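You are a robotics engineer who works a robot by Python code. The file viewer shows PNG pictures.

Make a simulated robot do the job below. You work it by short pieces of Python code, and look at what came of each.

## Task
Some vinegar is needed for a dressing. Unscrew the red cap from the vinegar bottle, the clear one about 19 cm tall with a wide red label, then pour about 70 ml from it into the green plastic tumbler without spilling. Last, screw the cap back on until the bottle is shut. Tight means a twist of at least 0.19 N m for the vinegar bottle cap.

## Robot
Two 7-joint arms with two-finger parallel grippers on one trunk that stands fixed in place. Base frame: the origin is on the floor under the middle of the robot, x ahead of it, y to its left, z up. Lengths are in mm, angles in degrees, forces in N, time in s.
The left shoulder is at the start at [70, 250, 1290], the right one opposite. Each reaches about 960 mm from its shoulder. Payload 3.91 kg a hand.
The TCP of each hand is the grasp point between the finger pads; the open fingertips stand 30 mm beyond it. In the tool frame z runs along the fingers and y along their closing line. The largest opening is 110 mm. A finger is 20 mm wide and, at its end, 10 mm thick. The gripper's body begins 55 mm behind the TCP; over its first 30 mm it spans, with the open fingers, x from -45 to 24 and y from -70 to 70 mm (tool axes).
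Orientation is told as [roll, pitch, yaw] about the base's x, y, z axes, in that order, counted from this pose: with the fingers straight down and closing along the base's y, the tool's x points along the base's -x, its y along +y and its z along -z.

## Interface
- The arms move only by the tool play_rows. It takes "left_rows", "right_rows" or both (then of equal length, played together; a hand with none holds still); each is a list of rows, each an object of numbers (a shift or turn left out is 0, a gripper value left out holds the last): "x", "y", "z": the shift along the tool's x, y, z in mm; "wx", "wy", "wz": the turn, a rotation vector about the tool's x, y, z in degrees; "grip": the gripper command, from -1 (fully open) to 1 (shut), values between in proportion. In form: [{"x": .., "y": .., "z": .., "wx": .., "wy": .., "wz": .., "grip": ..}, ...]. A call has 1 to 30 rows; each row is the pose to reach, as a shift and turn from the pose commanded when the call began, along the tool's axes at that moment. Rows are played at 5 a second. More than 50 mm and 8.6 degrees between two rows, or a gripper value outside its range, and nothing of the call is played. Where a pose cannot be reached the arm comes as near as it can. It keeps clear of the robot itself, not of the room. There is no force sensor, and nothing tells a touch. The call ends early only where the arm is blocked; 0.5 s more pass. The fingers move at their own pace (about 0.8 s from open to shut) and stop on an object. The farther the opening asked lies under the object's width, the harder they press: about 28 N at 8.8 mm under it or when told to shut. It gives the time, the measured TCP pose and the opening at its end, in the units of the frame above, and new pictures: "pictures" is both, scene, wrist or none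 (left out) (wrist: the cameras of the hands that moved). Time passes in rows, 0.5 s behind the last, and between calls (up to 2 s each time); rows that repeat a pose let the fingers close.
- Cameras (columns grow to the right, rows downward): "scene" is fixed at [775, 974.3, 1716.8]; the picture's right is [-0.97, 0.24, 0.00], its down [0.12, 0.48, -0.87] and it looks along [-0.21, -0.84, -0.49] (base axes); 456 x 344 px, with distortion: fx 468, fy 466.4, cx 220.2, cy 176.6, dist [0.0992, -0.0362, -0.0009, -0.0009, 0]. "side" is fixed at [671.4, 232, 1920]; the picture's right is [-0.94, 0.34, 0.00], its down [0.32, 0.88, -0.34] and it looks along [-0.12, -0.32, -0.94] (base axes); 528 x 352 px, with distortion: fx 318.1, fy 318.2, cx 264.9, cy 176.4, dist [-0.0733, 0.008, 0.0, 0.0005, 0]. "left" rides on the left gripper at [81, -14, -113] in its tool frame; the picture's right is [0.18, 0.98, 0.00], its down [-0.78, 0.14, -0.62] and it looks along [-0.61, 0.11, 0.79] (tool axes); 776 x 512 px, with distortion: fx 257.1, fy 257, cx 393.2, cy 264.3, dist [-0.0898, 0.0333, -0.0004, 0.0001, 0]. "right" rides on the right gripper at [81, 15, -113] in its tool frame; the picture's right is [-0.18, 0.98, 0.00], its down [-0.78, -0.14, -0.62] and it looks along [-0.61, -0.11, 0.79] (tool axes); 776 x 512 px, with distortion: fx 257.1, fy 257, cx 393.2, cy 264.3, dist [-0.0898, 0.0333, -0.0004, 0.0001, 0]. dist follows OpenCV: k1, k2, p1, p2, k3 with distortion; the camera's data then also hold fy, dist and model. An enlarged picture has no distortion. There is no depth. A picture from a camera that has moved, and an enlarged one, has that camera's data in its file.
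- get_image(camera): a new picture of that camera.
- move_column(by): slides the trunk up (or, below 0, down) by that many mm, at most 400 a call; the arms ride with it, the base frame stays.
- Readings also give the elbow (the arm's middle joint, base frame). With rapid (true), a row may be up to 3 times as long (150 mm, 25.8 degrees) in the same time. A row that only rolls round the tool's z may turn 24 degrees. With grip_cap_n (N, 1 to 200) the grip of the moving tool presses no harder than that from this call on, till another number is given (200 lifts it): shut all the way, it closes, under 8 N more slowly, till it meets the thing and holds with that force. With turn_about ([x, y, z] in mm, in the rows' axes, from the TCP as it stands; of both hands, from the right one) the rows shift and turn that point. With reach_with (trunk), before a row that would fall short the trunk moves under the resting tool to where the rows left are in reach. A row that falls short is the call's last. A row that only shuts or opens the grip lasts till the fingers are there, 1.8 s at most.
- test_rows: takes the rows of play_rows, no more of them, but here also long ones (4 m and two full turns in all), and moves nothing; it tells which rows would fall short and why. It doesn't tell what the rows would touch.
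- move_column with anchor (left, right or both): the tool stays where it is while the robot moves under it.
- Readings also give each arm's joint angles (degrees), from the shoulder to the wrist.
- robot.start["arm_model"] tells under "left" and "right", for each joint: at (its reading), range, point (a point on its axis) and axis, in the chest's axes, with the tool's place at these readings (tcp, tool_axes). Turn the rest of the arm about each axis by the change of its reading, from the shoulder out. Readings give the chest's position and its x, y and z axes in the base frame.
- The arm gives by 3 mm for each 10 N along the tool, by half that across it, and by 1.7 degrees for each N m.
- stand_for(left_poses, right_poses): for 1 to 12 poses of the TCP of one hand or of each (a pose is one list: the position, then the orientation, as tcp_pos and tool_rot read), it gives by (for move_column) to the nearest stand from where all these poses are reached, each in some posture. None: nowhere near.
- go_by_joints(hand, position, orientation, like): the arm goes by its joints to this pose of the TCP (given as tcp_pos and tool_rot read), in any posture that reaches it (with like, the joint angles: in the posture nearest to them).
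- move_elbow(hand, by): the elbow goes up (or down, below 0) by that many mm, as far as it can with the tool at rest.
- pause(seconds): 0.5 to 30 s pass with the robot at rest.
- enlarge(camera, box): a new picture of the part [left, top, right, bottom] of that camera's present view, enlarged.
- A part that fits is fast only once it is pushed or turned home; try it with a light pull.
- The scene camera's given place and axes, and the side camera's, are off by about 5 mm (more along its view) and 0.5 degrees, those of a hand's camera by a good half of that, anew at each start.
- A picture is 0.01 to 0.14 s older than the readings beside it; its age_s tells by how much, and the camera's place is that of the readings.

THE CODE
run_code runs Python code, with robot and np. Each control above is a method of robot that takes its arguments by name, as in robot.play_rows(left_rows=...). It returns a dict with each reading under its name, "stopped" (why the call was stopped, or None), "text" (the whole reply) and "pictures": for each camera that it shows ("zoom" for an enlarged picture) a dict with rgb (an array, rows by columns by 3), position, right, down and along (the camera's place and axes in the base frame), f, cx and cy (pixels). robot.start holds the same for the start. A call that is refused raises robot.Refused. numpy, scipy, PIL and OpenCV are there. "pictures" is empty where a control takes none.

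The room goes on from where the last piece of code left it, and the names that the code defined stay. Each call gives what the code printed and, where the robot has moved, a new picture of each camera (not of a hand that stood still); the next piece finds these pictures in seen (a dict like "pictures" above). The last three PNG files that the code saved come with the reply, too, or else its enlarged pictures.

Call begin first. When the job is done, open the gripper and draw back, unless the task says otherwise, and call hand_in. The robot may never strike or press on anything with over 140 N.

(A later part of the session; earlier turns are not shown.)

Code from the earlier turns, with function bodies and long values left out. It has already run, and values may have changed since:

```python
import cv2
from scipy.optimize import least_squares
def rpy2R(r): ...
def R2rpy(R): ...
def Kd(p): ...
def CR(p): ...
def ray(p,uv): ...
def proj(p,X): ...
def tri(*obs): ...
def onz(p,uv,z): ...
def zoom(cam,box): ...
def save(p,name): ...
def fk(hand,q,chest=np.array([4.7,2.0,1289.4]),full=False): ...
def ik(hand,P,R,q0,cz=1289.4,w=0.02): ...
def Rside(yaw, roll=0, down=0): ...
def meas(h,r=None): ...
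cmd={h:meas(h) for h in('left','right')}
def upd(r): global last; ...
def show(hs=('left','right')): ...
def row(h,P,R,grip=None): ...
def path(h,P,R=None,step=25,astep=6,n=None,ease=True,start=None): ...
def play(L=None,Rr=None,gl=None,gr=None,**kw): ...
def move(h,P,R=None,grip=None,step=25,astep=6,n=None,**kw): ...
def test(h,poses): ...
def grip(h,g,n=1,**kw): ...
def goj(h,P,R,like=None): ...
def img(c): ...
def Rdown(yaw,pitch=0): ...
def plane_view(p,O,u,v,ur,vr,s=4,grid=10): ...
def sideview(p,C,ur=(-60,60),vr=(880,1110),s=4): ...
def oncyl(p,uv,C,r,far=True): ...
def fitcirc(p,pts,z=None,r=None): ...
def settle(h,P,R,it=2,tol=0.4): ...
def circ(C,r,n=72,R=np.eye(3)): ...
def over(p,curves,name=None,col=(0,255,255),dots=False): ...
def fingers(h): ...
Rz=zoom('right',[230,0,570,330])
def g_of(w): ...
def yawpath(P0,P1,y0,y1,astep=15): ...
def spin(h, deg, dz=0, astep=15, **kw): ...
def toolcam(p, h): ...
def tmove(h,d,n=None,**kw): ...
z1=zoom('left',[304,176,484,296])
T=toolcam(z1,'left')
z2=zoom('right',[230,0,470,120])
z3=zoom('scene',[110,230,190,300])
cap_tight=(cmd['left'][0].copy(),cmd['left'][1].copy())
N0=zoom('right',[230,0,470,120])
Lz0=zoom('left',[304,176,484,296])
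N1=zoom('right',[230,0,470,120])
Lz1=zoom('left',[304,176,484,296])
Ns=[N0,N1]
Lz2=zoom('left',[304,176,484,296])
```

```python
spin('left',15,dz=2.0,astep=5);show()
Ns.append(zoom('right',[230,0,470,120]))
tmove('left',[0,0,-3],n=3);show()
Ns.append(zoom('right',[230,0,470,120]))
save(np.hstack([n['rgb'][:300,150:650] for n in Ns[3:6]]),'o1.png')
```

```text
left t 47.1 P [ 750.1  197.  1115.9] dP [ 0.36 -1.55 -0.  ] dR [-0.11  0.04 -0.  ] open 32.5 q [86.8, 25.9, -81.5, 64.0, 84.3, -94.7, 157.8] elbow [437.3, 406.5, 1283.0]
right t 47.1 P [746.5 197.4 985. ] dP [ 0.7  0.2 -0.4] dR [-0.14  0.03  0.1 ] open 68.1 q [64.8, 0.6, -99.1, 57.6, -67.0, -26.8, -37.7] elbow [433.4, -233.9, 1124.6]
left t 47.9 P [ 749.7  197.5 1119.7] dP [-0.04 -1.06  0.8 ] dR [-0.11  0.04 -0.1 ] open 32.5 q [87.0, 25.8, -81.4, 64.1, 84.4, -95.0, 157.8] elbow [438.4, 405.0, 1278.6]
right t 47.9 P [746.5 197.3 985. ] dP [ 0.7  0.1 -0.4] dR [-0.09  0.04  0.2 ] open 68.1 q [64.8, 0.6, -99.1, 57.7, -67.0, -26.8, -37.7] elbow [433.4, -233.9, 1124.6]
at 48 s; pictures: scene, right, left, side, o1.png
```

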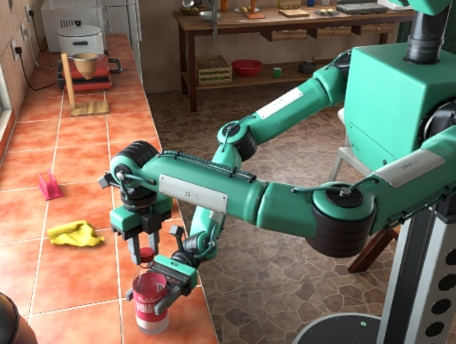

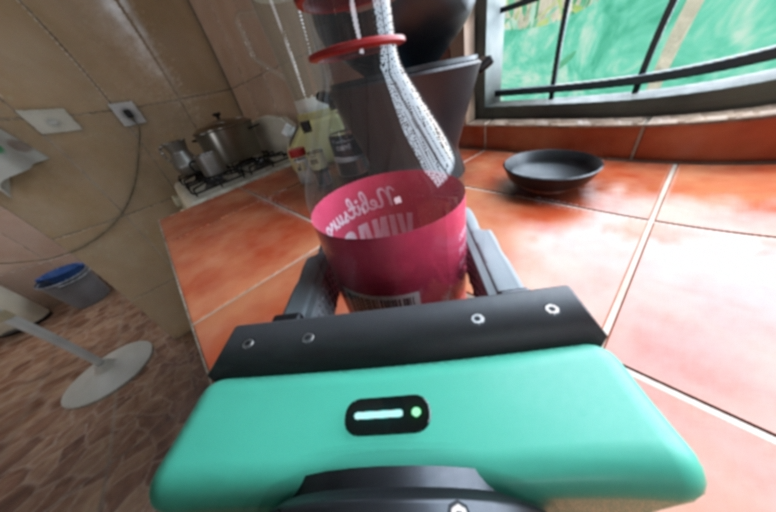

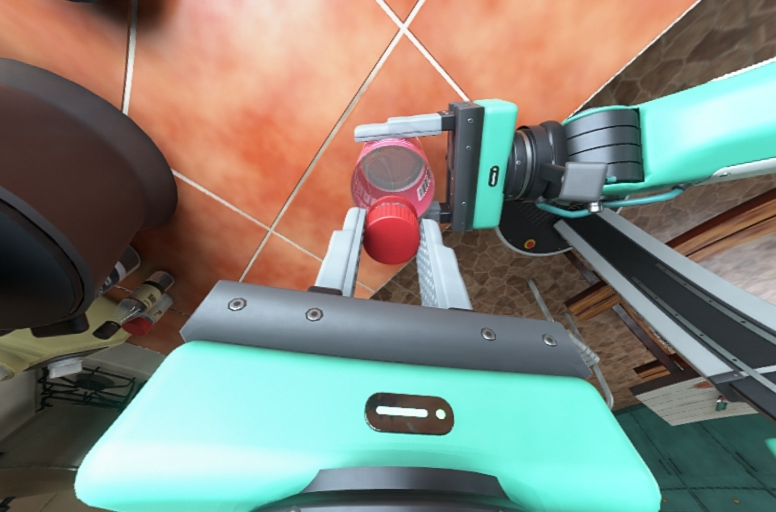

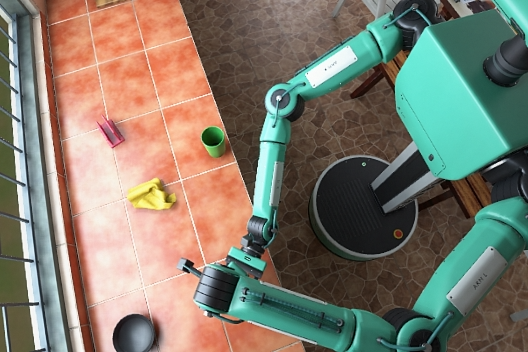

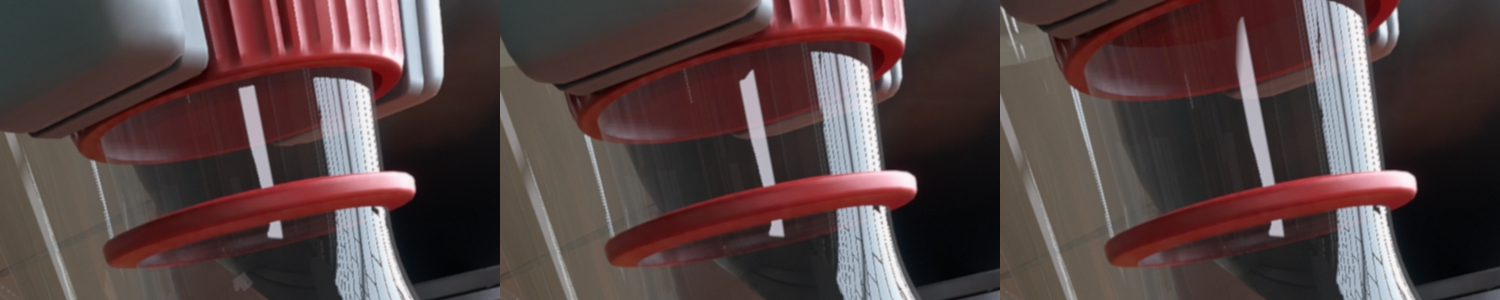

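```python
cap_free=(cmd['left'][0].copy(),cmd['left'][1].copy());print(cap_free[0],cap_tight[0])
Rgrasp=(cmd['right'][0].copy(),cmd['right'][1].copy())
tmove('left',[0,0,-22],step=6);upd(robot.pause(seconds=0.5));show()
Ref22=zoom('left',[304,136,484,276]);save(Ref22,'o1.png')
tmove('left',[0,0,-50],step=12);upd(robot.pause(seconds=0.5));show()
Ref72=zoom('left',[334,136,454,236]);save(Ref72,'o2.png')
z3=zoom('scene',[110,230,190,300]);save(z3,'o3.png')
```

```text
[ 749.74  198.56 1118.9 ] [ 749.75  198.54 1111.5 ]
left t 49.9 P [ 747.4  198.4 1142.3] dP [-2.3  -0.24  1.4 ] dR [-0.11  0.04 -0.1 ] open 32.5 q [88.5, 25.8, -80.5, 64.0, 84.8, -97.0, 157.7] elbow [440.7, 406.8, 1292.3]
right t 49.9 P [746.4 197.4 985. ] dP [ 0.6  0.2 -0.4] dR [-0.13 -0.17  0.3 ] open 68.1 q [64.8, 0.6, -99.1, 57.7, -67.0, -26.9, -37.7] elbow [433.4, -233.9, 1124.6]
left t 52.2 P [ 749.1  197.9 1191.1] dP [-0.51 -0.92  0.2 ] dR [-0.11  0.04 -0.1 ] open 32.5 q [91.9, 24.8, -78.6, 62.0, 85.7, -101.2, 156.9] elbow [440.5, 399.6, 1314.2]
right t 52.2 P [746.4 197.4 985. ] dP [ 0.6  0.2 -0.4] dR [-0.14  0.03  0.  ] open 68.1 q [64.8, 0.6, -99.1, 57.7, -67.0, -26.9, -37.7] elbow [433.4, -233.9, 1124.6]
at 52 s; pictures: scene, right, left, side, o1.png, o2.png, o3.png
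```

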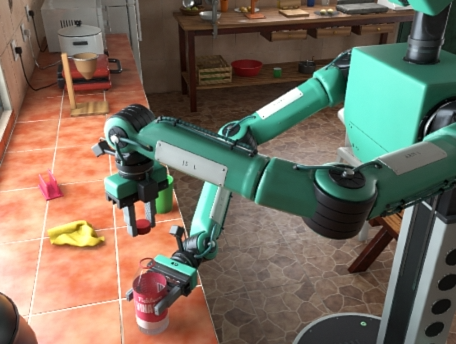

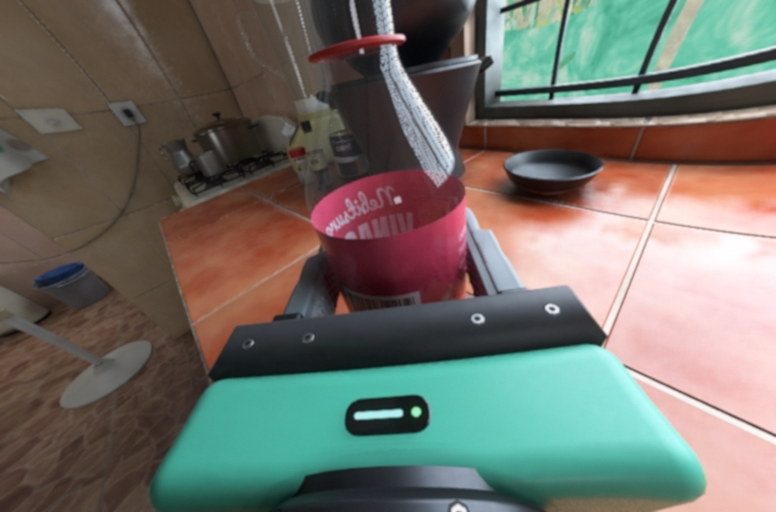

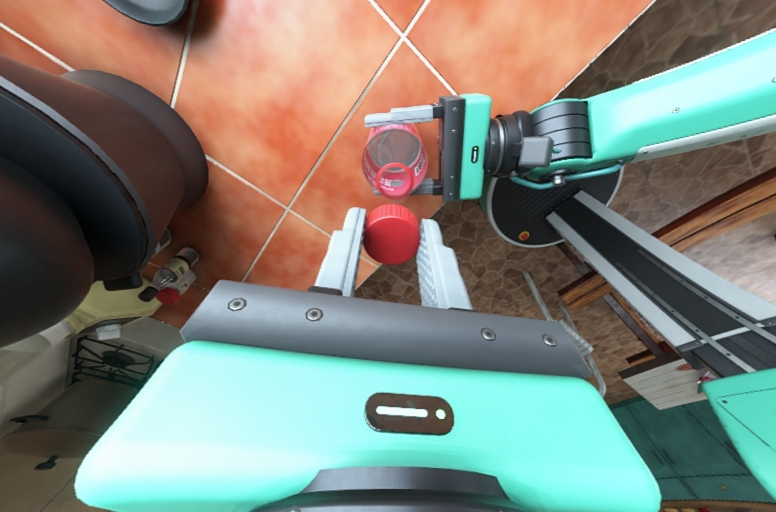

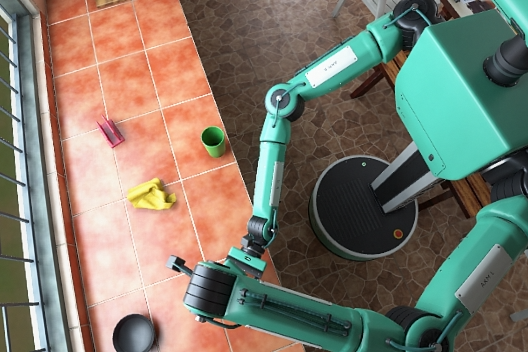

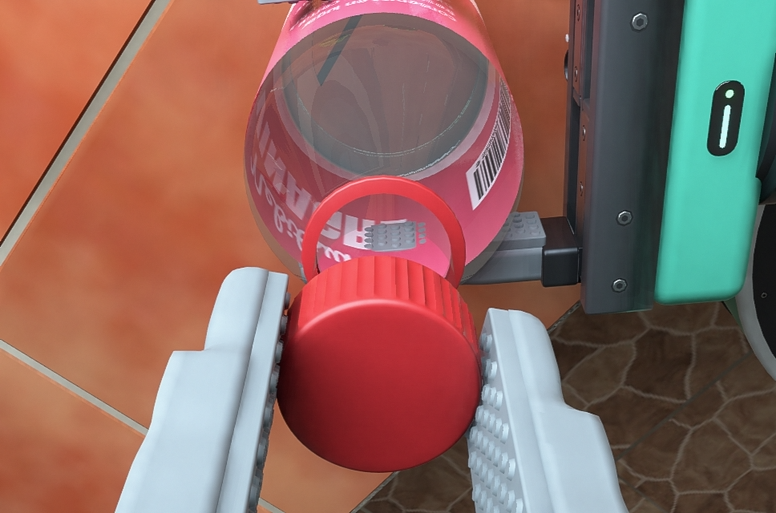

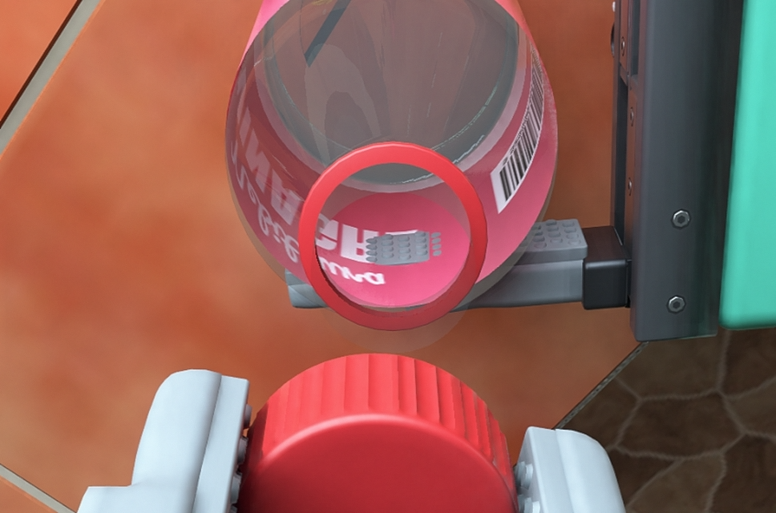

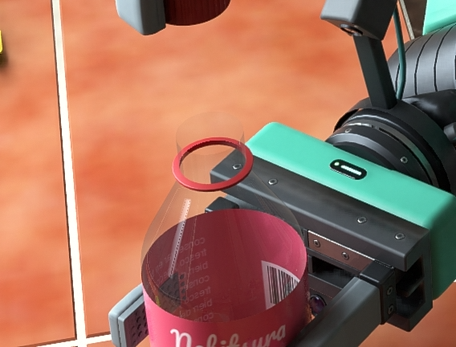

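```python
Tm=np.array([665.,-263,0])
def lookpose(az,hd,z,tilt):
    # camera stands hd mm from the tumbler axis toward azimuth az, at height z; tool leans 'tilt' deg toward the tumbler
    u=np.array([np.cos(np.radians(az)),np.sin(np.radians(az)),0]);t=np.radians(tilt)
    zt=-u*np.sin(t)+np.array([0,0,-np.cos(t)]);xt=u*np.cos(t)+np.array([0,0,-np.sin(t)])
    R=np.stack([xt,np.cross(zt,xt),zt],1)
    return Tm+u*hd+[0,0,z]-R@np.array([81,-14.3,-113]),R
Lp=lookpose(108,170,1290,12);print(Lp[0],R2rpy(Lp[1]))
move('left',[720,150,1230]);spin('left',-192,astep=18)
p=path('left',*Lp);test('left',p)
```

```text
[ 657.81 -194.6  1196.31] [  0. -12. -72.]
every row is in reach
at 56 s; pictures: scene, right, left, side
```

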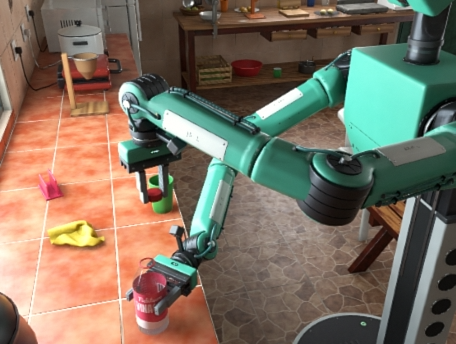

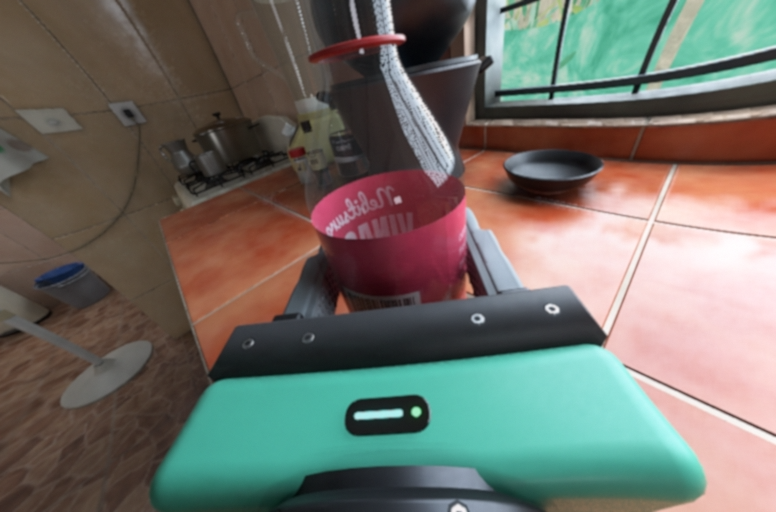

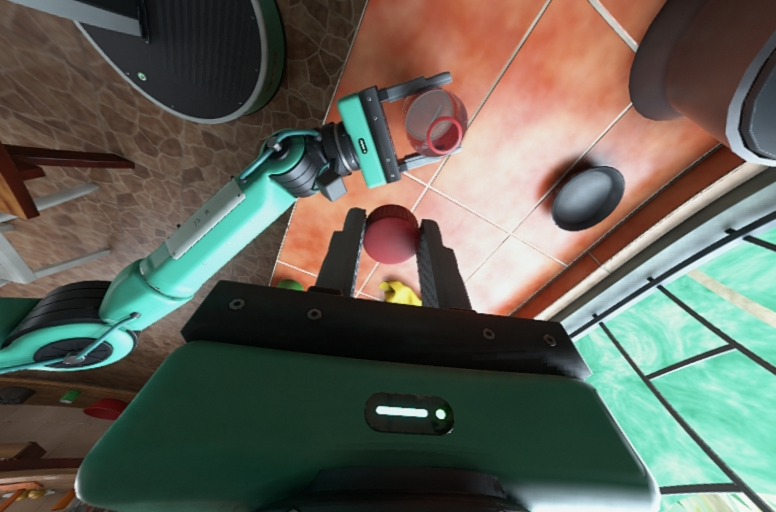

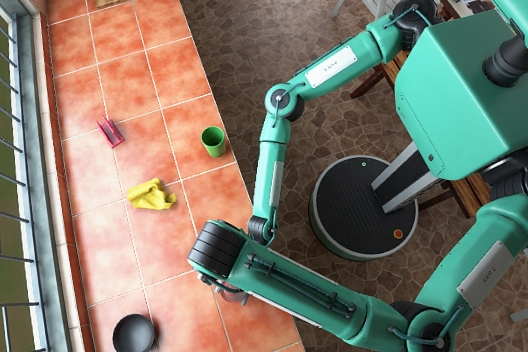

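```python
play(L=p);upd(robot.pause(seconds=1));show()
f=img('left');uv=proj(f,Tm+[0,0,975])[0];print(uv)
TB=[int(uv[0]-64),int(uv[1]-45),int(uv[0]+64),int(uv[1]+45)]
E0=zoom('left',TB);save(E0,'o1.png')
def gam(p,g=0.55): return (255*(p['rgb']/255.)**g).astype(np.uint8)
save(gam(E0),'o2.png')
```

```text
left t 62.0 P [ 655.4 -198.3 1195.2] dP [-2.41 -3.7  -1.11] dR [0.19 0.06 0.1 ] open 32.5 q [92.4, -10.7, -77.3, 53.5, 85.9, -89.4, -7.9] elbow [457.6, 157.9, 1314.8]
right t 62.0 P [746.3 196.2 984.6] dP [ 0.5 -1.  -0.8] dR [-0.09  0.04  0.3 ] open 68.1 q [65.0, 0.7, -99.0, 58.1, -66.2, -26.8, -38.4] elbow [432.6, -235.8, 1124.1]
[381.99 162.06]
at 62 s; pictures: scene, right, left, side, o1.png, o2.png
```

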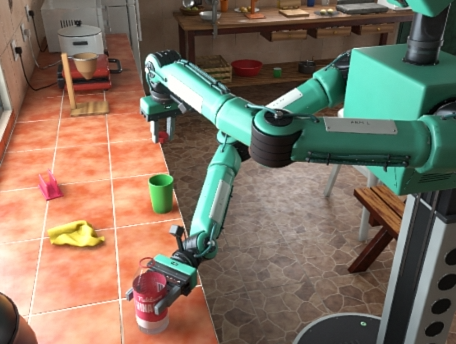

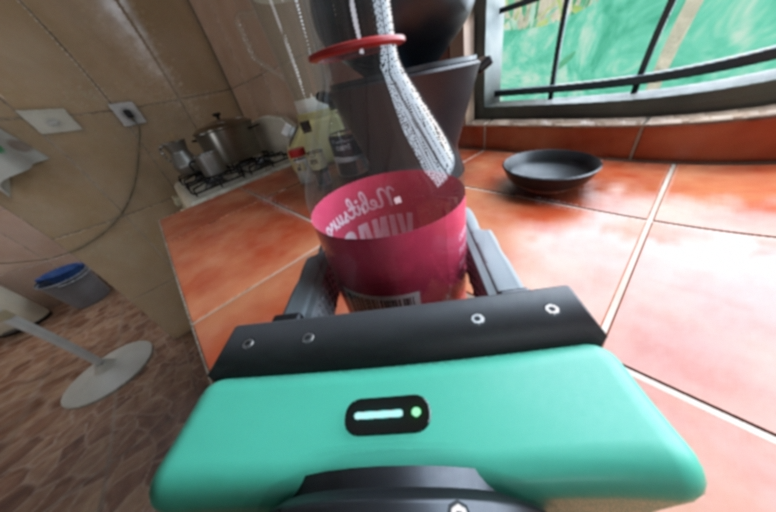

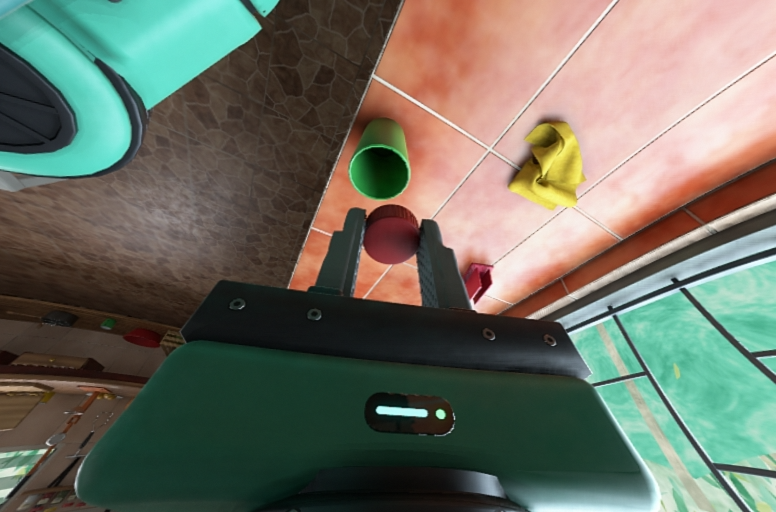

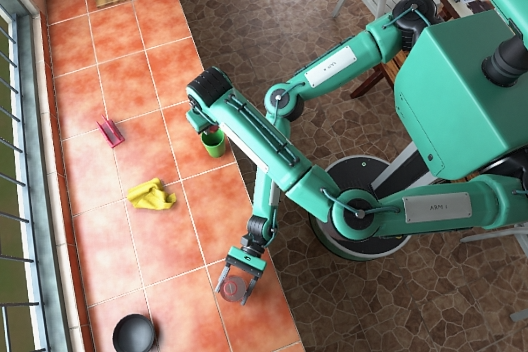

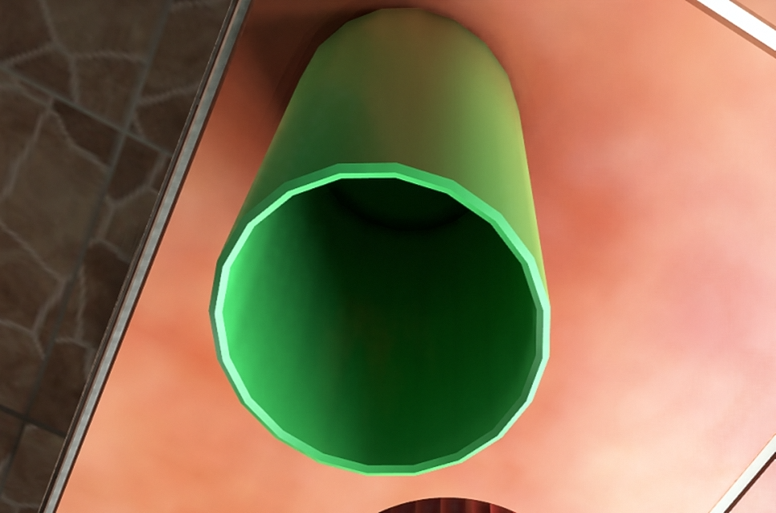

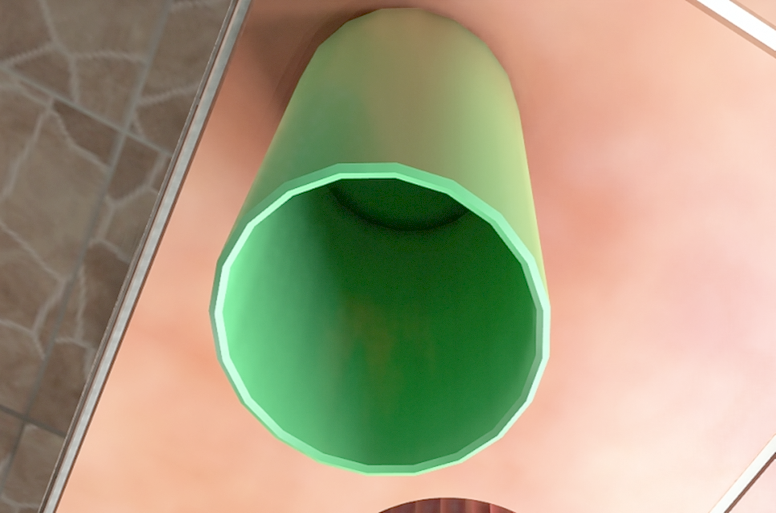

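```python
Lp2=lookpose(140,95,1240,20);p=path('left',*Lp2);test('left',p)
play(L=p);upd(robot.pause(seconds=1));show(['left'])
f=img('left');uv=proj(f,Tm+[0,0,975])[0];print(uv)
E1=zoom('left',[uv[0]-75,uv[1]-50,uv[0]+75,uv[1]+50]);save(gam(E1),'o1.png')
```

```text
every row is in reach
left t 65.0 P [ 688.4 -266.9 1162.4] dP [-0.93 -2.15  0.88] dR [ 0.14 -0.12 -0.03] open 32.5 q [91.7, -21.2, -82.3, 40.1, 77.8, -77.1, 21.6] elbow [434.3, 86.7, 1308.0]
[395.43  69.7 ]
at 65 s; pictures: scene, right, left, side, o1.png
```

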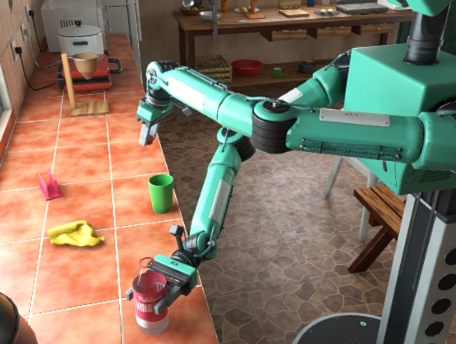

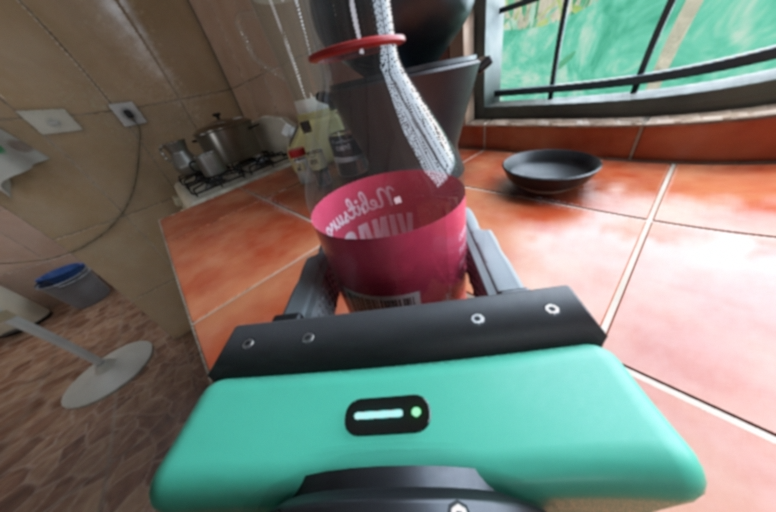

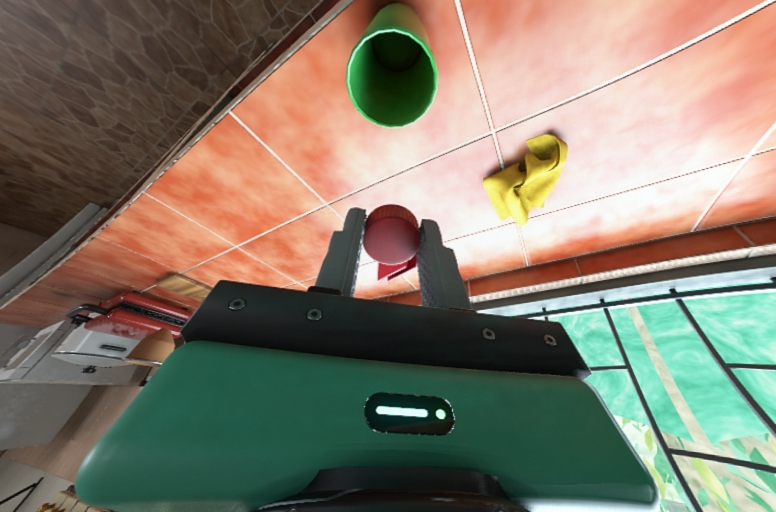

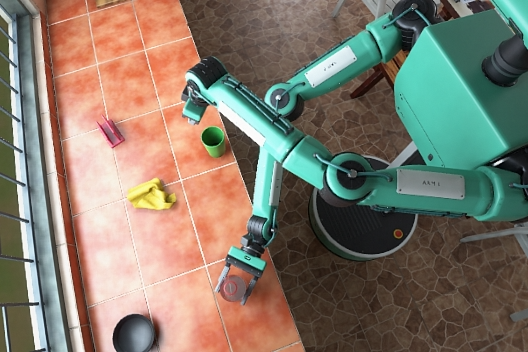

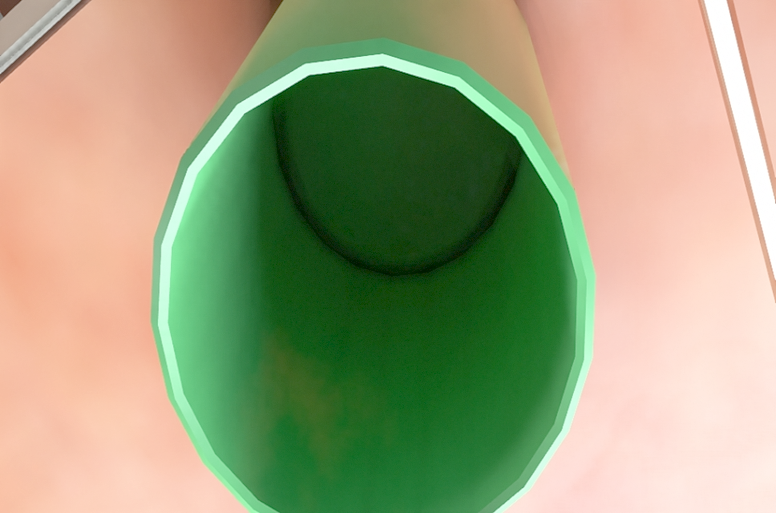

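```python
rin0=[(222,315),(230,268),(252,226),(290,195),(337,179),(392,177),(446,193),(492,222),(523,262),(536,310),(534,353),(519,396),(494,431),(458,455),(414,466),(366,465),(318,453),(277,432),(247,402),(228,360)]
rin1=[(382,66),(309,76),(244,113),(196,173),(172,247),(170,321),(185,394),(214,454),(454,88),(517,138),(557,208),(577,281),(576,354),(557,425),(521,485)]
bot0=[(333,200),(360,220),(400,232),(440,226),(468,211)]
bot1=[(273,115),(280,165),(300,212),(330,248),(365,268),(400,275),(432,270),(465,252),(495,220),(515,180)]
for z in (1004,1008,1012):
    print(z,fitcirc(E0,rin0,z=z),fitcirc(E1,rin1,z=z))
for z in (900,904,908,912):
    print(z,fitcirc(E0,bot0,z=z),fitcirc(E1,bot1,z=z))
print('outer base',fitcirc(E0,[(318,47),(345,24),(380,9),(420,9),(460,22),(490,45),(511,80)],z=900))
```

```text
1004 (array([ 664.07, -265.28,   35.7 ]), np.float64(0.8569979575120854)) (array([ 665.14, -264.86,   35.47]), np.float64(0.6879767746967573))
1008 (array([ 663.3 , -263.04,   35.2 ]), np.float64(0.845011971714392)) (array([ 663.88, -263.85,   34.87]), np.float64(0.6762764890563844))
1012 (array([ 662.54, -260.81,   34.7 ]), np.float64(0.8330259861214202)) (array([ 662.62, -262.84,   34.27]), np.float64(0.6645762030649394))
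900 (array([ 663.52, -265.95,   27.85]), np.float64(0.11351982944192329)) (array([ 664.86, -264.69,   27.91]), np.float64(0.1331013820610103))
904 (array([ 662.96, -264.3 ,   27.56]), np.float64(0.11235552332490784)) (array([ 663.98, -263.99,   27.58]), np.float64(0.13153179024735095))
908 (array([ 662.41, -262.65,   27.28]), np.float64(0.11119121741962346)) (array([ 663.11, -263.29,   27.25]), np.float64(0.12996219852112034))
912 (array([ 661.85, -261.  ,   26.99]), np.float64(0.11002691139276521)) (array([ 662.24, -262.59,   26.92]), np.float64(0.1283926067727883))
outer base (array([ 664.54, -265.21,   31.28]), np.float64(0.24691659776424046))
at 65 s; pictures: none, as the robot has not moved
```

```python
Tm=np.array([663.8,-263.7,0])
def rin(z): return 28.3+(35-28.3)*(z-904.5)/103
def Vt(z):
    zz=np.linspace(904.5,z,200);return np.trapezoid(np.pi*rin(zz)**2*0.99,zz)/1000
print([(z,round(Vt(z),1)) for z in range(910,942,3)])
# bottle inner profile (height above base, radius)
prof=np.array([[2,31],[6,34.3],[126,34.3],[131,33.3],[171,14.3],[175,13.5],[192,13.5]])
hs=np.arange(2,192,0.25)+0.125;rs=np.interp(hs,*prof.T)
def Vb(theta,level):
    # volume under the plane: up-coordinate = h cos + w sin <= level (w across the bottle, up side positive)
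    t=np.radians(theta);w=np.clip((level-hs*np.cos(t))/np.sin(t)/rs,-1,1)
    return (rs**2*(np.pi-np.arccos(w)+w*np.sqrt(1-w*w))).sum()*0.25/1000
def Vmax(theta):
    t=np.radians(theta);return Vb(theta,192*np.cos(t)-13.5*np.sin(t))
print([(t,round(Vmax(t))) for t in range(80,116,2)])
LIPX=107.
def pourpose(yaw,theta,back=11,h=15,sg=-1):
    R=Rside(yaw,sg*theta);dirv=sg*Rside(yaw)[:,1]
    L=Tm-dirv*back+[0,0,1007.5+h]
    return L-R@np.array([LIPX,sg*14,0]),R
for yaw in (-15,0,15,30):
    q=[65,20,-99,90,-60,-35,-50]
    for th in (0,60,90,110):
        P,R=pourpose(yaw,th)
        if th==0:P=P+[0,-100,120]
        q,e=ik('right',P,R,q);print(yaw,th,P,q.round(0),round(e,1),fk('right',q,full=True)[2][3].round(0))
```

```text
[(910, np.float64(13.9)), (913, np.float64(21.6)), (916, np.float64(29.4)), (919, np.float64(37.3)), (922, np.float64(45.4)), (925, np.float64(53.5)), (928, np.float64(61.8)), (931, np.float64(70.1)), (934, np.float64(78.6)), (937, np.float64(87.2)), (940, np.float64(95.8))]
[(80, 338), (82, 298), (84, 256), (86, 214), (88, 174), (90, 135), (92, 98), (94, 65), (96, 38), (98, 21), (100, 11), (102, 5), (104, 2), (106, 0), (108, 0), (110, 0), (112, 0), (114, 0)]
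-15 0 [ 657.33 -387.85 1035.5 ] [ 63.  62. -96. 108. -33. -69. -64.] 0.0 [ 253. -591. 1193.]
-15 60 [ 635.16 -370.59  981.12] [  67.   57. -111.  106.  -36.  -77. -116.] 0.0 [ 282. -574. 1193.]
-15 90 [ 633.26 -377.68 1036.5 ] [  77.   61. -116.  112.  -31.  -77. -148.] 0.0 [ 275. -588. 1235.]
-15 110 [ 636.17 -366.82 1072.25] [  84.   60. -119.  115.  -26.  -78. -170.] 0.0 [ 281. -588. 1259.]
0 0 [ 663.8 -388.7 1035.5] [ 65.  66. -98. 106. -45. -51. -54.] 0.0 [ 230. -607. 1210.]
0 60 [ 663.8  -374.36  981.12] [  68.   60. -111.  100.  -48.  -58. -106.] 0.0 [ 267. -587. 1203.]
0 90 [ 663.8 -381.7 1036.5] [  78.   64. -115.  106.  -43.  -56. -139.] 0.0 [ 256. -600. 1241.]
0 110 [ 663.8  -370.46 1072.25] [  85.   64. -119.  110.  -38.  -57. -163.] 0.0 [ 257. -602. 1263.]
15 0 [ 670.27 -387.85 1035.5 ] [ 65.  69. -98. 101. -67. -35. -34.] 0.0 [ 217. -614. 1218.]
15 60 [ 692.44 -370.59  981.12] [  66.   61. -106.   92.  -69.  -41.  -89.] 0.0 [ 262. -589. 1200.]
15 90 [ 694.34 -377.68 1036.5 ] [  75.   65. -109.   97.  -64.  -38. -122.] 0.0 [ 250. -602. 1234.]
15 110 [ 691.43 -366.82 1072.25] [  81.   66. -113.  102.  -57.  -37. -147.] 0.0 [ 247. -606. 1255.]
30 0 [ 676.3  -385.35 1035.5 ] [  79.   67. -115.   93.  -99.  -35.    1.] 0.0 [ 237. -610. 1248.]
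30 60 [ 719.13 -359.54  981.12] [  71.   57. -111.   81.  -99.  -38.  -58.] 0.0 [ 288. -575. 1208.]
30 90 [ 722.8  -365.89 1036.5 ] [  75.   61. -108.   86. -100.  -31.  -86.] 0.0 [ 270. -590. 1230.]
30 110 [ 717.18 -356.16 1072.25] [  77.   64. -105.   91.  -97.  -27. -110.] 0.0 [ 257. -599. 1240.]
at 65 s; pictures: none, as the robot has not moved
```

```python
move('left',[620,60,1290],Rdown(-72));move('left',[600,330,1280],Rdown(-72))
Rf_before=img('right')
move('right',Rgrasp[0]+[0,0,20],step=6);show(['right'])
move('right',Rgrasp[0]+[-15,-15,145],step=18);show(['right'])
p=path('right',[690,-440,1125],Rside(10),step=22);test('right',p)
```

```text
right t 74.7 P [ 745.5  197.2 1004. ] dP [-0.3  0.  -1.4] dR [-0.15  0.13  0.2 ] open 68.6 q [66.3, 1.8, -98.3, 60.8, -62.0, -26.3, -42.4] elbow [435.7, -243.5, 1131.0]
right t 77.4 P [ 730.8  184.1 1130.9] dP [-0.   1.9  0.5] dR [-0.16  0.03  0.2 ] open 67.7 q [81.0, 8.3, -101.5, 78.7, -33.0, -30.3, -60.3] elbow [465.3, -288.8, 1224.5]
every row is in reach
at 77 s; pictures: scene, right, left, side
```

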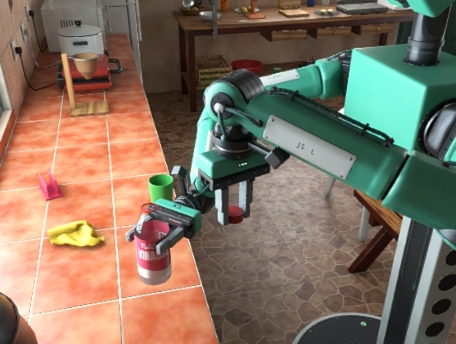

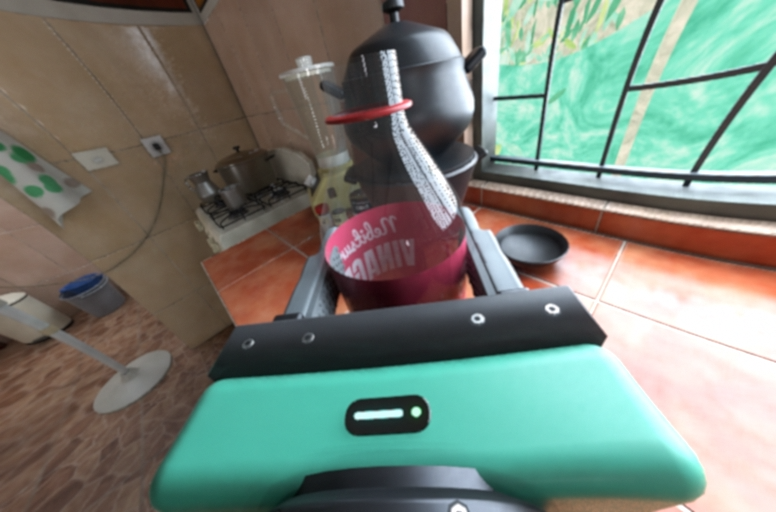

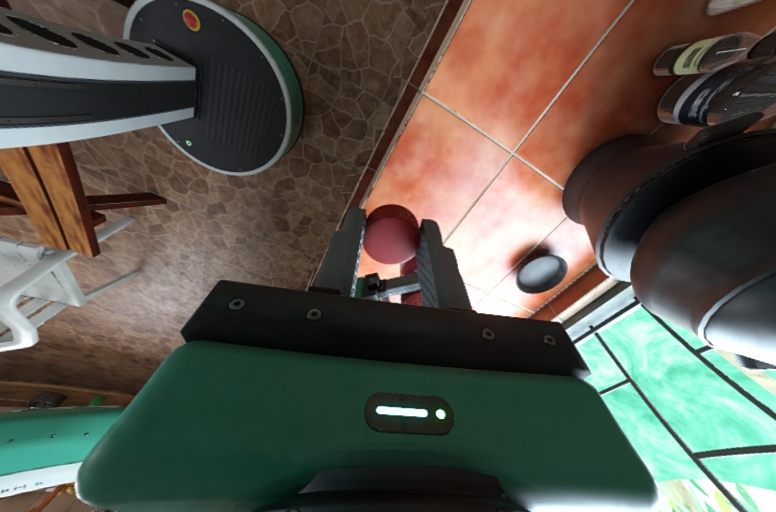

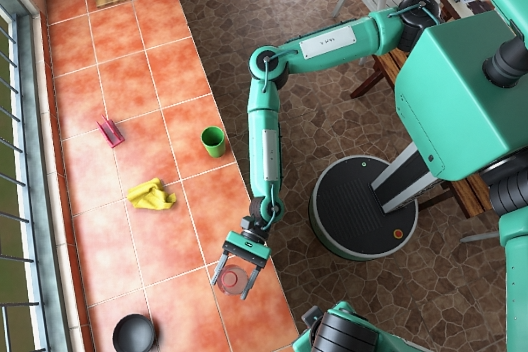

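```python
Rn=img('right');Zn=zoom('right',[230,0,570,330])
save(Zn,'o1.png')
z3=zoom('scene',[105,195,205,295]);save(z3,'o2.png')
save(np.hstack([Rf_before['rgb'][:330,230:570],seen['right']['rgb'][:330,230:570],Rn['rgb'][:330,230:570]]),'o3.png')
```

```text
at 77 s; pictures: o1.png, o2.png, o3.png
```

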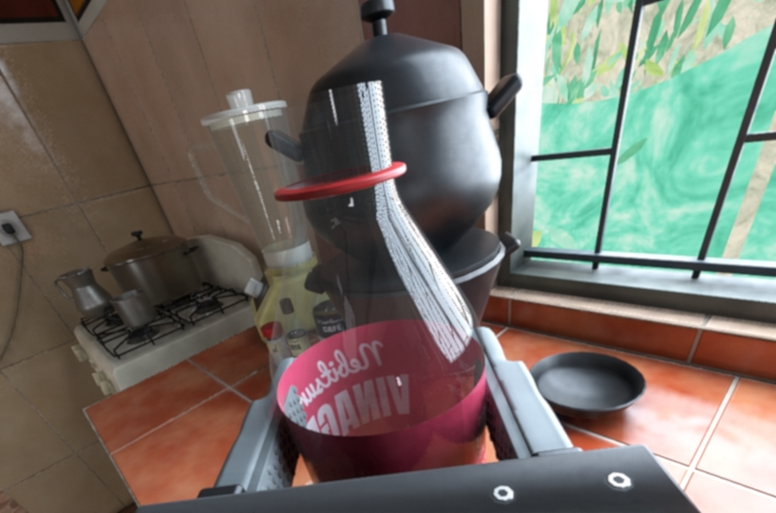

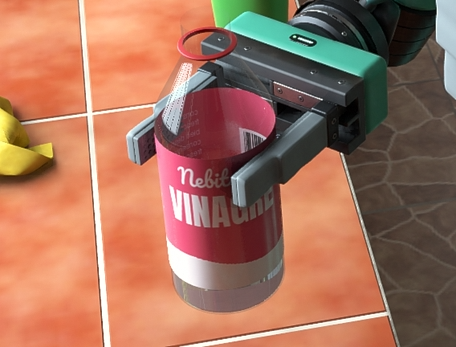

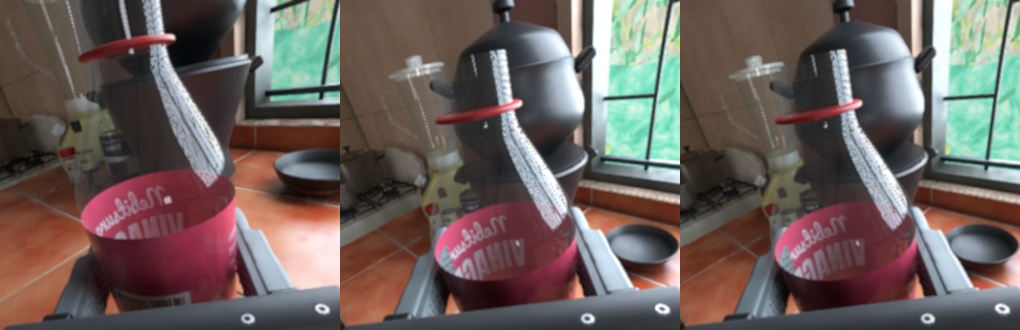

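```python
def fitbottle(p,lab,ringends,x0=(33,0,0,0,0)):
    # tool-frame fit: label-top centre (x,y,z), axis tilt toward y and z (deg)
    T=toolcam(p,'right')
    def model(x):
        a=np.array([1,np.tan(np.radians(x[3])),np.tan(np.radians(x[4]))]);a/=np.linalg.norm(a)
        e1=np.cross(a,[0,0,1]);e1/=np.linalg.norm(e1);Rm=np.stack([e1,np.cross(a,e1),a],1)
        return circ(x[:3],36.1,1440,Rm),circ(x[:3]+a*57,17.3,360,Rm)
    def f(x):
        c1,c2=model(x);u1=proj(T,c1);u2=proj(T,c2)
        r=[np.linalg.norm(u1-np.array(q),axis=1).min() for q in lab]
        r+=list(u2[u2[:,0].argmin()]-ringends[0])+list(u2[u2[:,0].argmax()]-ringends[1])
        return r
    s=least_squares(f,x0,diff_step=None,x_scale=1,method='lm');return s.x,np.abs(s.fun).max(),over(T,list(model(s.x)))
x,e,im=fitbottle(Zn,[(277,395),(300,355),(340,330),(385,320),(440,328),(480,355),(478,385),(430,417),(380,433),(335,437),(295,425)],[(275,195),(407,167)],(12,0,0,0,0));print(x,e);save(im,'o1.png')
x,e,im=fitbottle(Rz,[(251,350),(280,315),(340,286),(410,274),(465,283),(482,305),(450,345),(390,373),(320,383),(270,374)],[(235,97),(388,65)]);print(x,e)
```

```text
[13.18  1.87  1.45  1.01  0.07] 3.0017746739428164
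[32.9   1.52 -0.59 -0.38  0.39] 2.0563700714411084
at 77 s; pictures: o1.png
```

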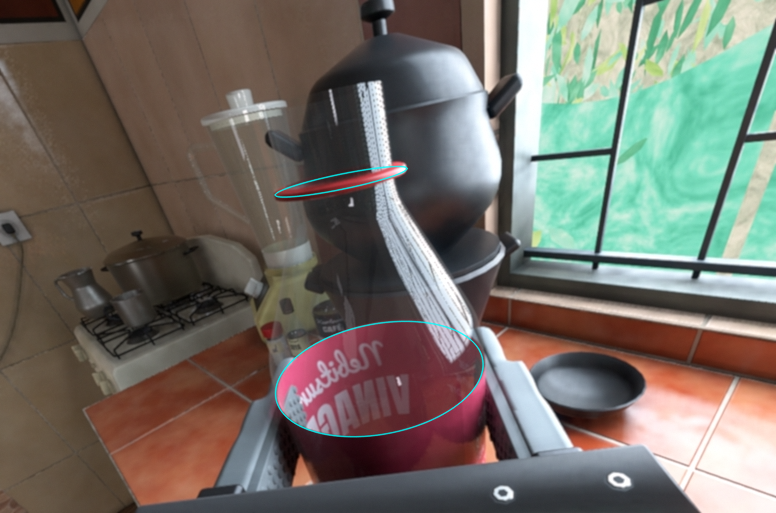

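```python
def ringpos(p=None):
    z=p or zoom('right',[230,0,570,330]);im=z['rgb'].astype(int)
    m=((im[...,0]>90)&(im[...,0]>1.9*im[...,1])&(im[...,0]>1.7*im[...,2])).astype(np.uint8);m[260:]=0;m[:,:215]=0;m[:,430:]=0
    n,lab,st,ce=cv2.connectedComponentsWithStats(m);k=1+st[1:,4].argmax();return ce[k].round(1),st[k]
print(ringpos(Zn),ringpos(Rz))
move('right',Rgrasp[0]+[0,0,70],step=12);print(ringpos());show(['right'])
move('right',Rgrasp[0]+[0,0,25],step=8);print(ringpos());show(['right'])
upd(robot.pause(seconds=3));print(ringpos());show(['right'])
save(zoom('scene',[110,240,200,344]),'o2.png')
```

```text
(array([341.6, 183.6]), array([ 276,  161,  126,   35, 1045], dtype=int32)) (array([320.9,  23.1]), array([ 279,    0,  105,   46, 2336], dtype=int32))
(array([342.2, 183.2]), array([ 276,  161,  126,   35, 1116], dtype=int32))
right t 79.5 P [ 745.6  196.7 1055.3] dP [-0.2 -0.5 -0.1] dR [-0.14  0.13  0.  ] open 67.7 q [71.2, 3.9, -98.2, 67.1, -49.4, -26.4, -52.0] elbow [448.1, -258.2, 1160.7]
(array([343.9, 183.2]), array([ 276,  161,  128,   35, 1348], dtype=int32))
right t 81.6 P [ 746.   196.4 1008.4] dP [ 0.2 -0.8 -2. ] dR [-0.16  0.13  0.2 ] open 67.7 q [66.2, 2.1, -97.4, 61.5, -61.0, -25.8, -44.1] elbow [436.8, -247.0, 1132.5]
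(array([344.2, 183.1]), array([ 276,  161,  128,   35, 1311], dtype=int32))
right t 84.6 P [ 746.   196.4 1008.7] dP [ 0.2 -0.8 -1.7] dR [-0.17  0.23  0.1 ] open 67.7 q [66.2, 2.1, -97.4, 61.5, -61.0, -25.8, -44.1] elbow [438.4, -242.5, 1134.7]
at 85 s; pictures: scene, right, side, o2.png
```

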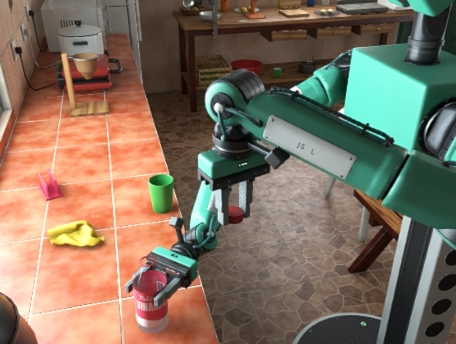

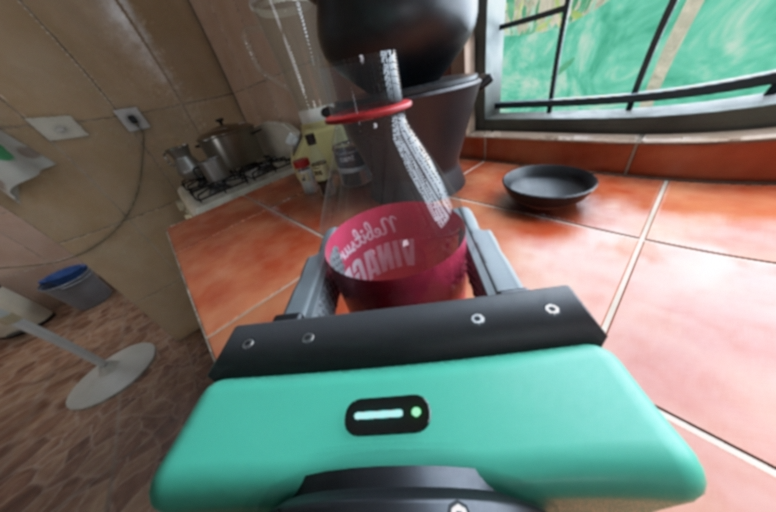

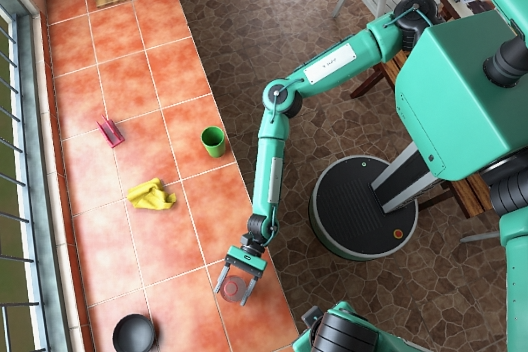

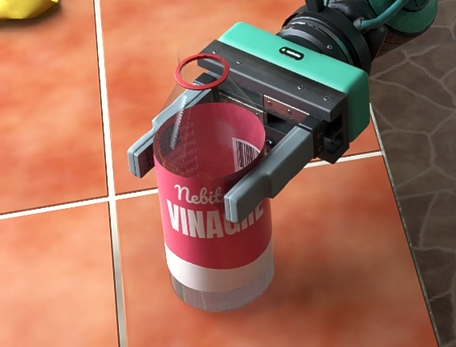

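```python
move('right',Rgrasp[0]+[0,0,19],step=2);print(ringpos());show(['right'])
grip('right',g_of(84),2);print(ringpos());show(['right'])
move('right',Rgrasp[0]+[0,0,-3],step=8);print(ringpos());show(['right'])
grip('right',g_of(75),1);grip('right',1,4);show(['right'])
Rgrasp2=(cmd['right'][0].copy(),cmd['right'][1].copy())
ims=[zoom('right',[230,0,570,330])]
for dz in (3,8):
    move('right',Rgrasp2[0]+[0,0,dz],n=4);show(['right']);ims.append(zoom('right',[230,0,570,330]))
save(np.hstack([i['rgb'][:,200:560] for i in ims]),'o1.png')
```

```text
(array([344.6, 183. ]), array([ 276,  161,  128,   35, 1325], dtype=int32))
right t 85.6 P [ 746.7  196.8 1004.7] dP [ 0.9 -0.4  0.3] dR [-0.15  0.13  0.4 ] open 67.7 q [65.8, 1.8, -97.3, 60.6, -62.5, -25.6, -42.9] elbow [435.3, -241.4, 1127.9]
(array([347.4, 184.4]), array([ 278,  162,  130,   35, 1335], dtype=int32))
right t 86.4 P [ 746.5  196.7 1004.6] dP [ 0.7 -0.5  0.2] dR [-0.19  0.13  0.2 ] open 84.4 q [65.8, 1.8, -97.3, 60.6, -62.4, -25.6, -43.0] elbow [435.3, -241.4, 1127.9]
(array([324.2,  58.3]), array([ 249,   41,  149,   47, 1902], dtype=int32))
right t 87.6 P [746.  199.5 982.4] dP [0.2 2.3 0. ] dR [-0.17  0.23  0.3 ] open 84.4 q [63.8, 0.7, -97.4, 57.6, -68.1, -25.8, -38.3] elbow [428.0, -238.1, 1116.2]
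right t 89.4 P [745.8 198.1 982.3] dP [-0.   0.9 -0.1] dR [0.04 0.01 0.2 ] open 67.3 q [63.7, 0.7, -97.3, 57.4, -68.8, -26.0, -37.6] elbow [426.3, -234.5, 1113.6]
right t 90.8 P [745.6 198.3 984.9] dP [-0.2  1.1 -0.5] dR [-0.03 -0.25  0.  ] open 67.3 q [63.9, 0.8, -97.2, 57.6, -68.6, -25.9, -38.1] elbow [429.3, -232.8, 1116.3]
right t 92.2 P [745.9 196.1 990.2] dP [ 0.1 -1.1 -0.2] dR [-0.05 -0.15  0.2 ] open 67.3 q [64.3, 1.3, -96.9, 58.7, -67.1, -25.8, -39.6] elbow [431.3, -238.3, 1120.1]
at 92 s; pictures: scene, right, side, o1.png
```

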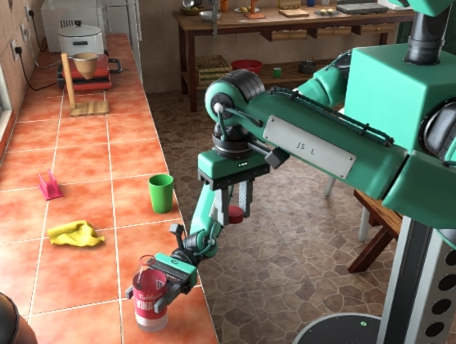

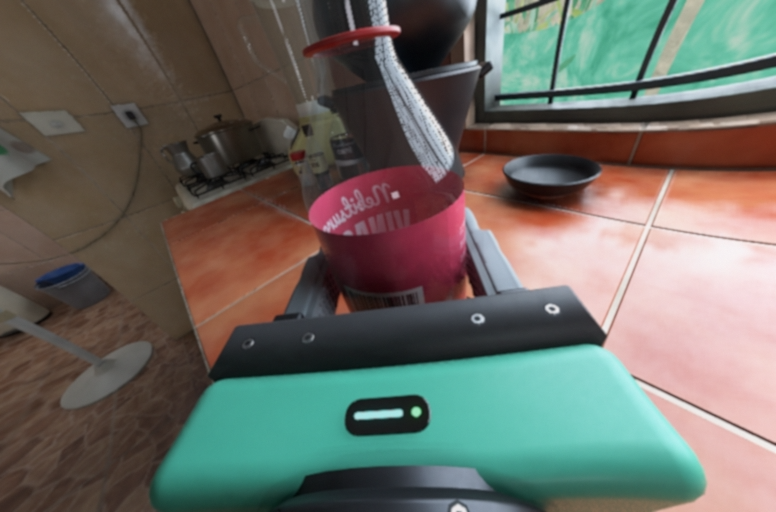

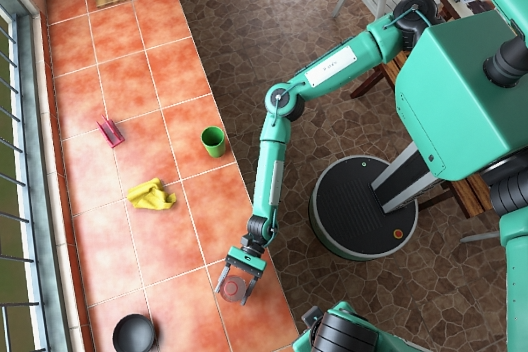

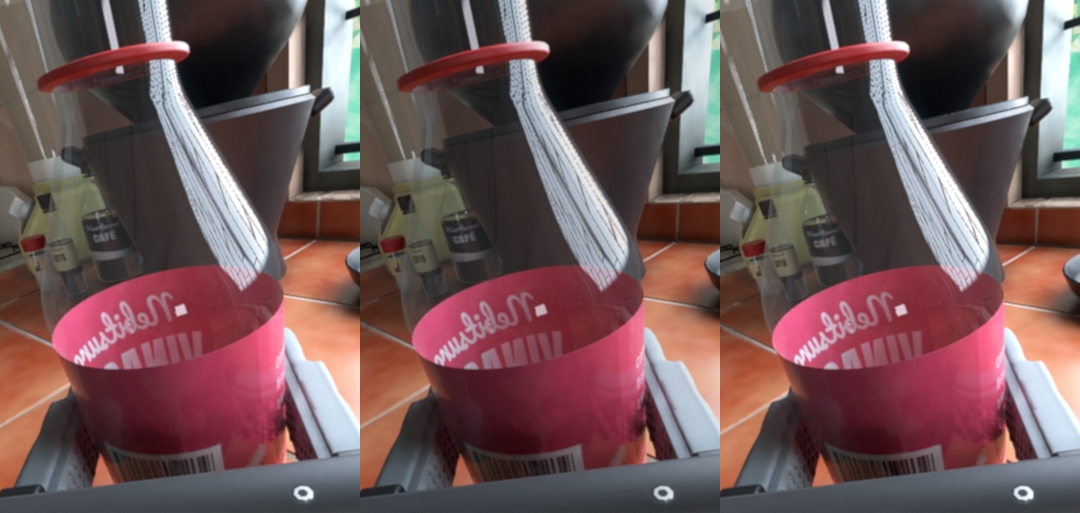

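```python
def ringpos(p=None):
    z=p or zoom('right',[230,0,570,330]);im=z['rgb'].astype(int)
    m=((im[...,0]>70)&(im[...,0]>1.9*im[...,1])&(im[...,0]>1.7*im[...,2])).astype(np.uint8);m[230:]=0;m[:,:215]=0;m[:,430:]=0
    n,lab,st,ce=cv2.connectedComponentsWithStats(m);k=1+st[1:,4].argmax();return st[k]
G0=ims[0];print(ringpos(G0))
ok=True
for dz,st in ((25,6),(60,12),(140,16)):
    move('right',Rgrasp2[0]+[0,0,dz],step=st);show(['right']);r=ringpos();print(r)
    if abs(r[1]-ringpos(G0)[1])>6: ok=False;break
print(ok)
```

```text
[ 238   43  151   48 2430]
right t 93.3 P [ 748.2  198.  1007.7] dP [2.4 0.8 0.3] dR [-0.04 -0.25  0.3 ] open 67.3 q [65.5, 1.9, -96.4, 60.7, -63.1, -25.2, -43.2] elbow [433.7, -244.4, 1127.7]
[ 239   43  151   48 2365]
right t 94.5 P [ 746.8  196.  1040.7] dP [ 1.  -1.2 -1.7] dR [-0.09 -0.16  0.2 ] open 67.3 q [69.5, 3.3, -97.8, 65.1, -54.0, -26.0, -49.0] elbow [442.5, -253.2, 1150.9]
[ 238   43  150   47 2312]
right t 96.2 P [ 748.4  196.2 1123. ] dP [ 2.6 -1.   0.6] dR [-0.02 -0.25  0.2 ] open 67.3 q [78.6, 5.5, -99.5, 72.4, -37.1, -27.2, -58.4] elbow [459.9, -267.7, 1211.6]
[ 239   45  148   46 2185]
True
at 96 s; pictures: scene, right, side, 144_zoom.png, 146_zoom.png, 148_zoom.png
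```

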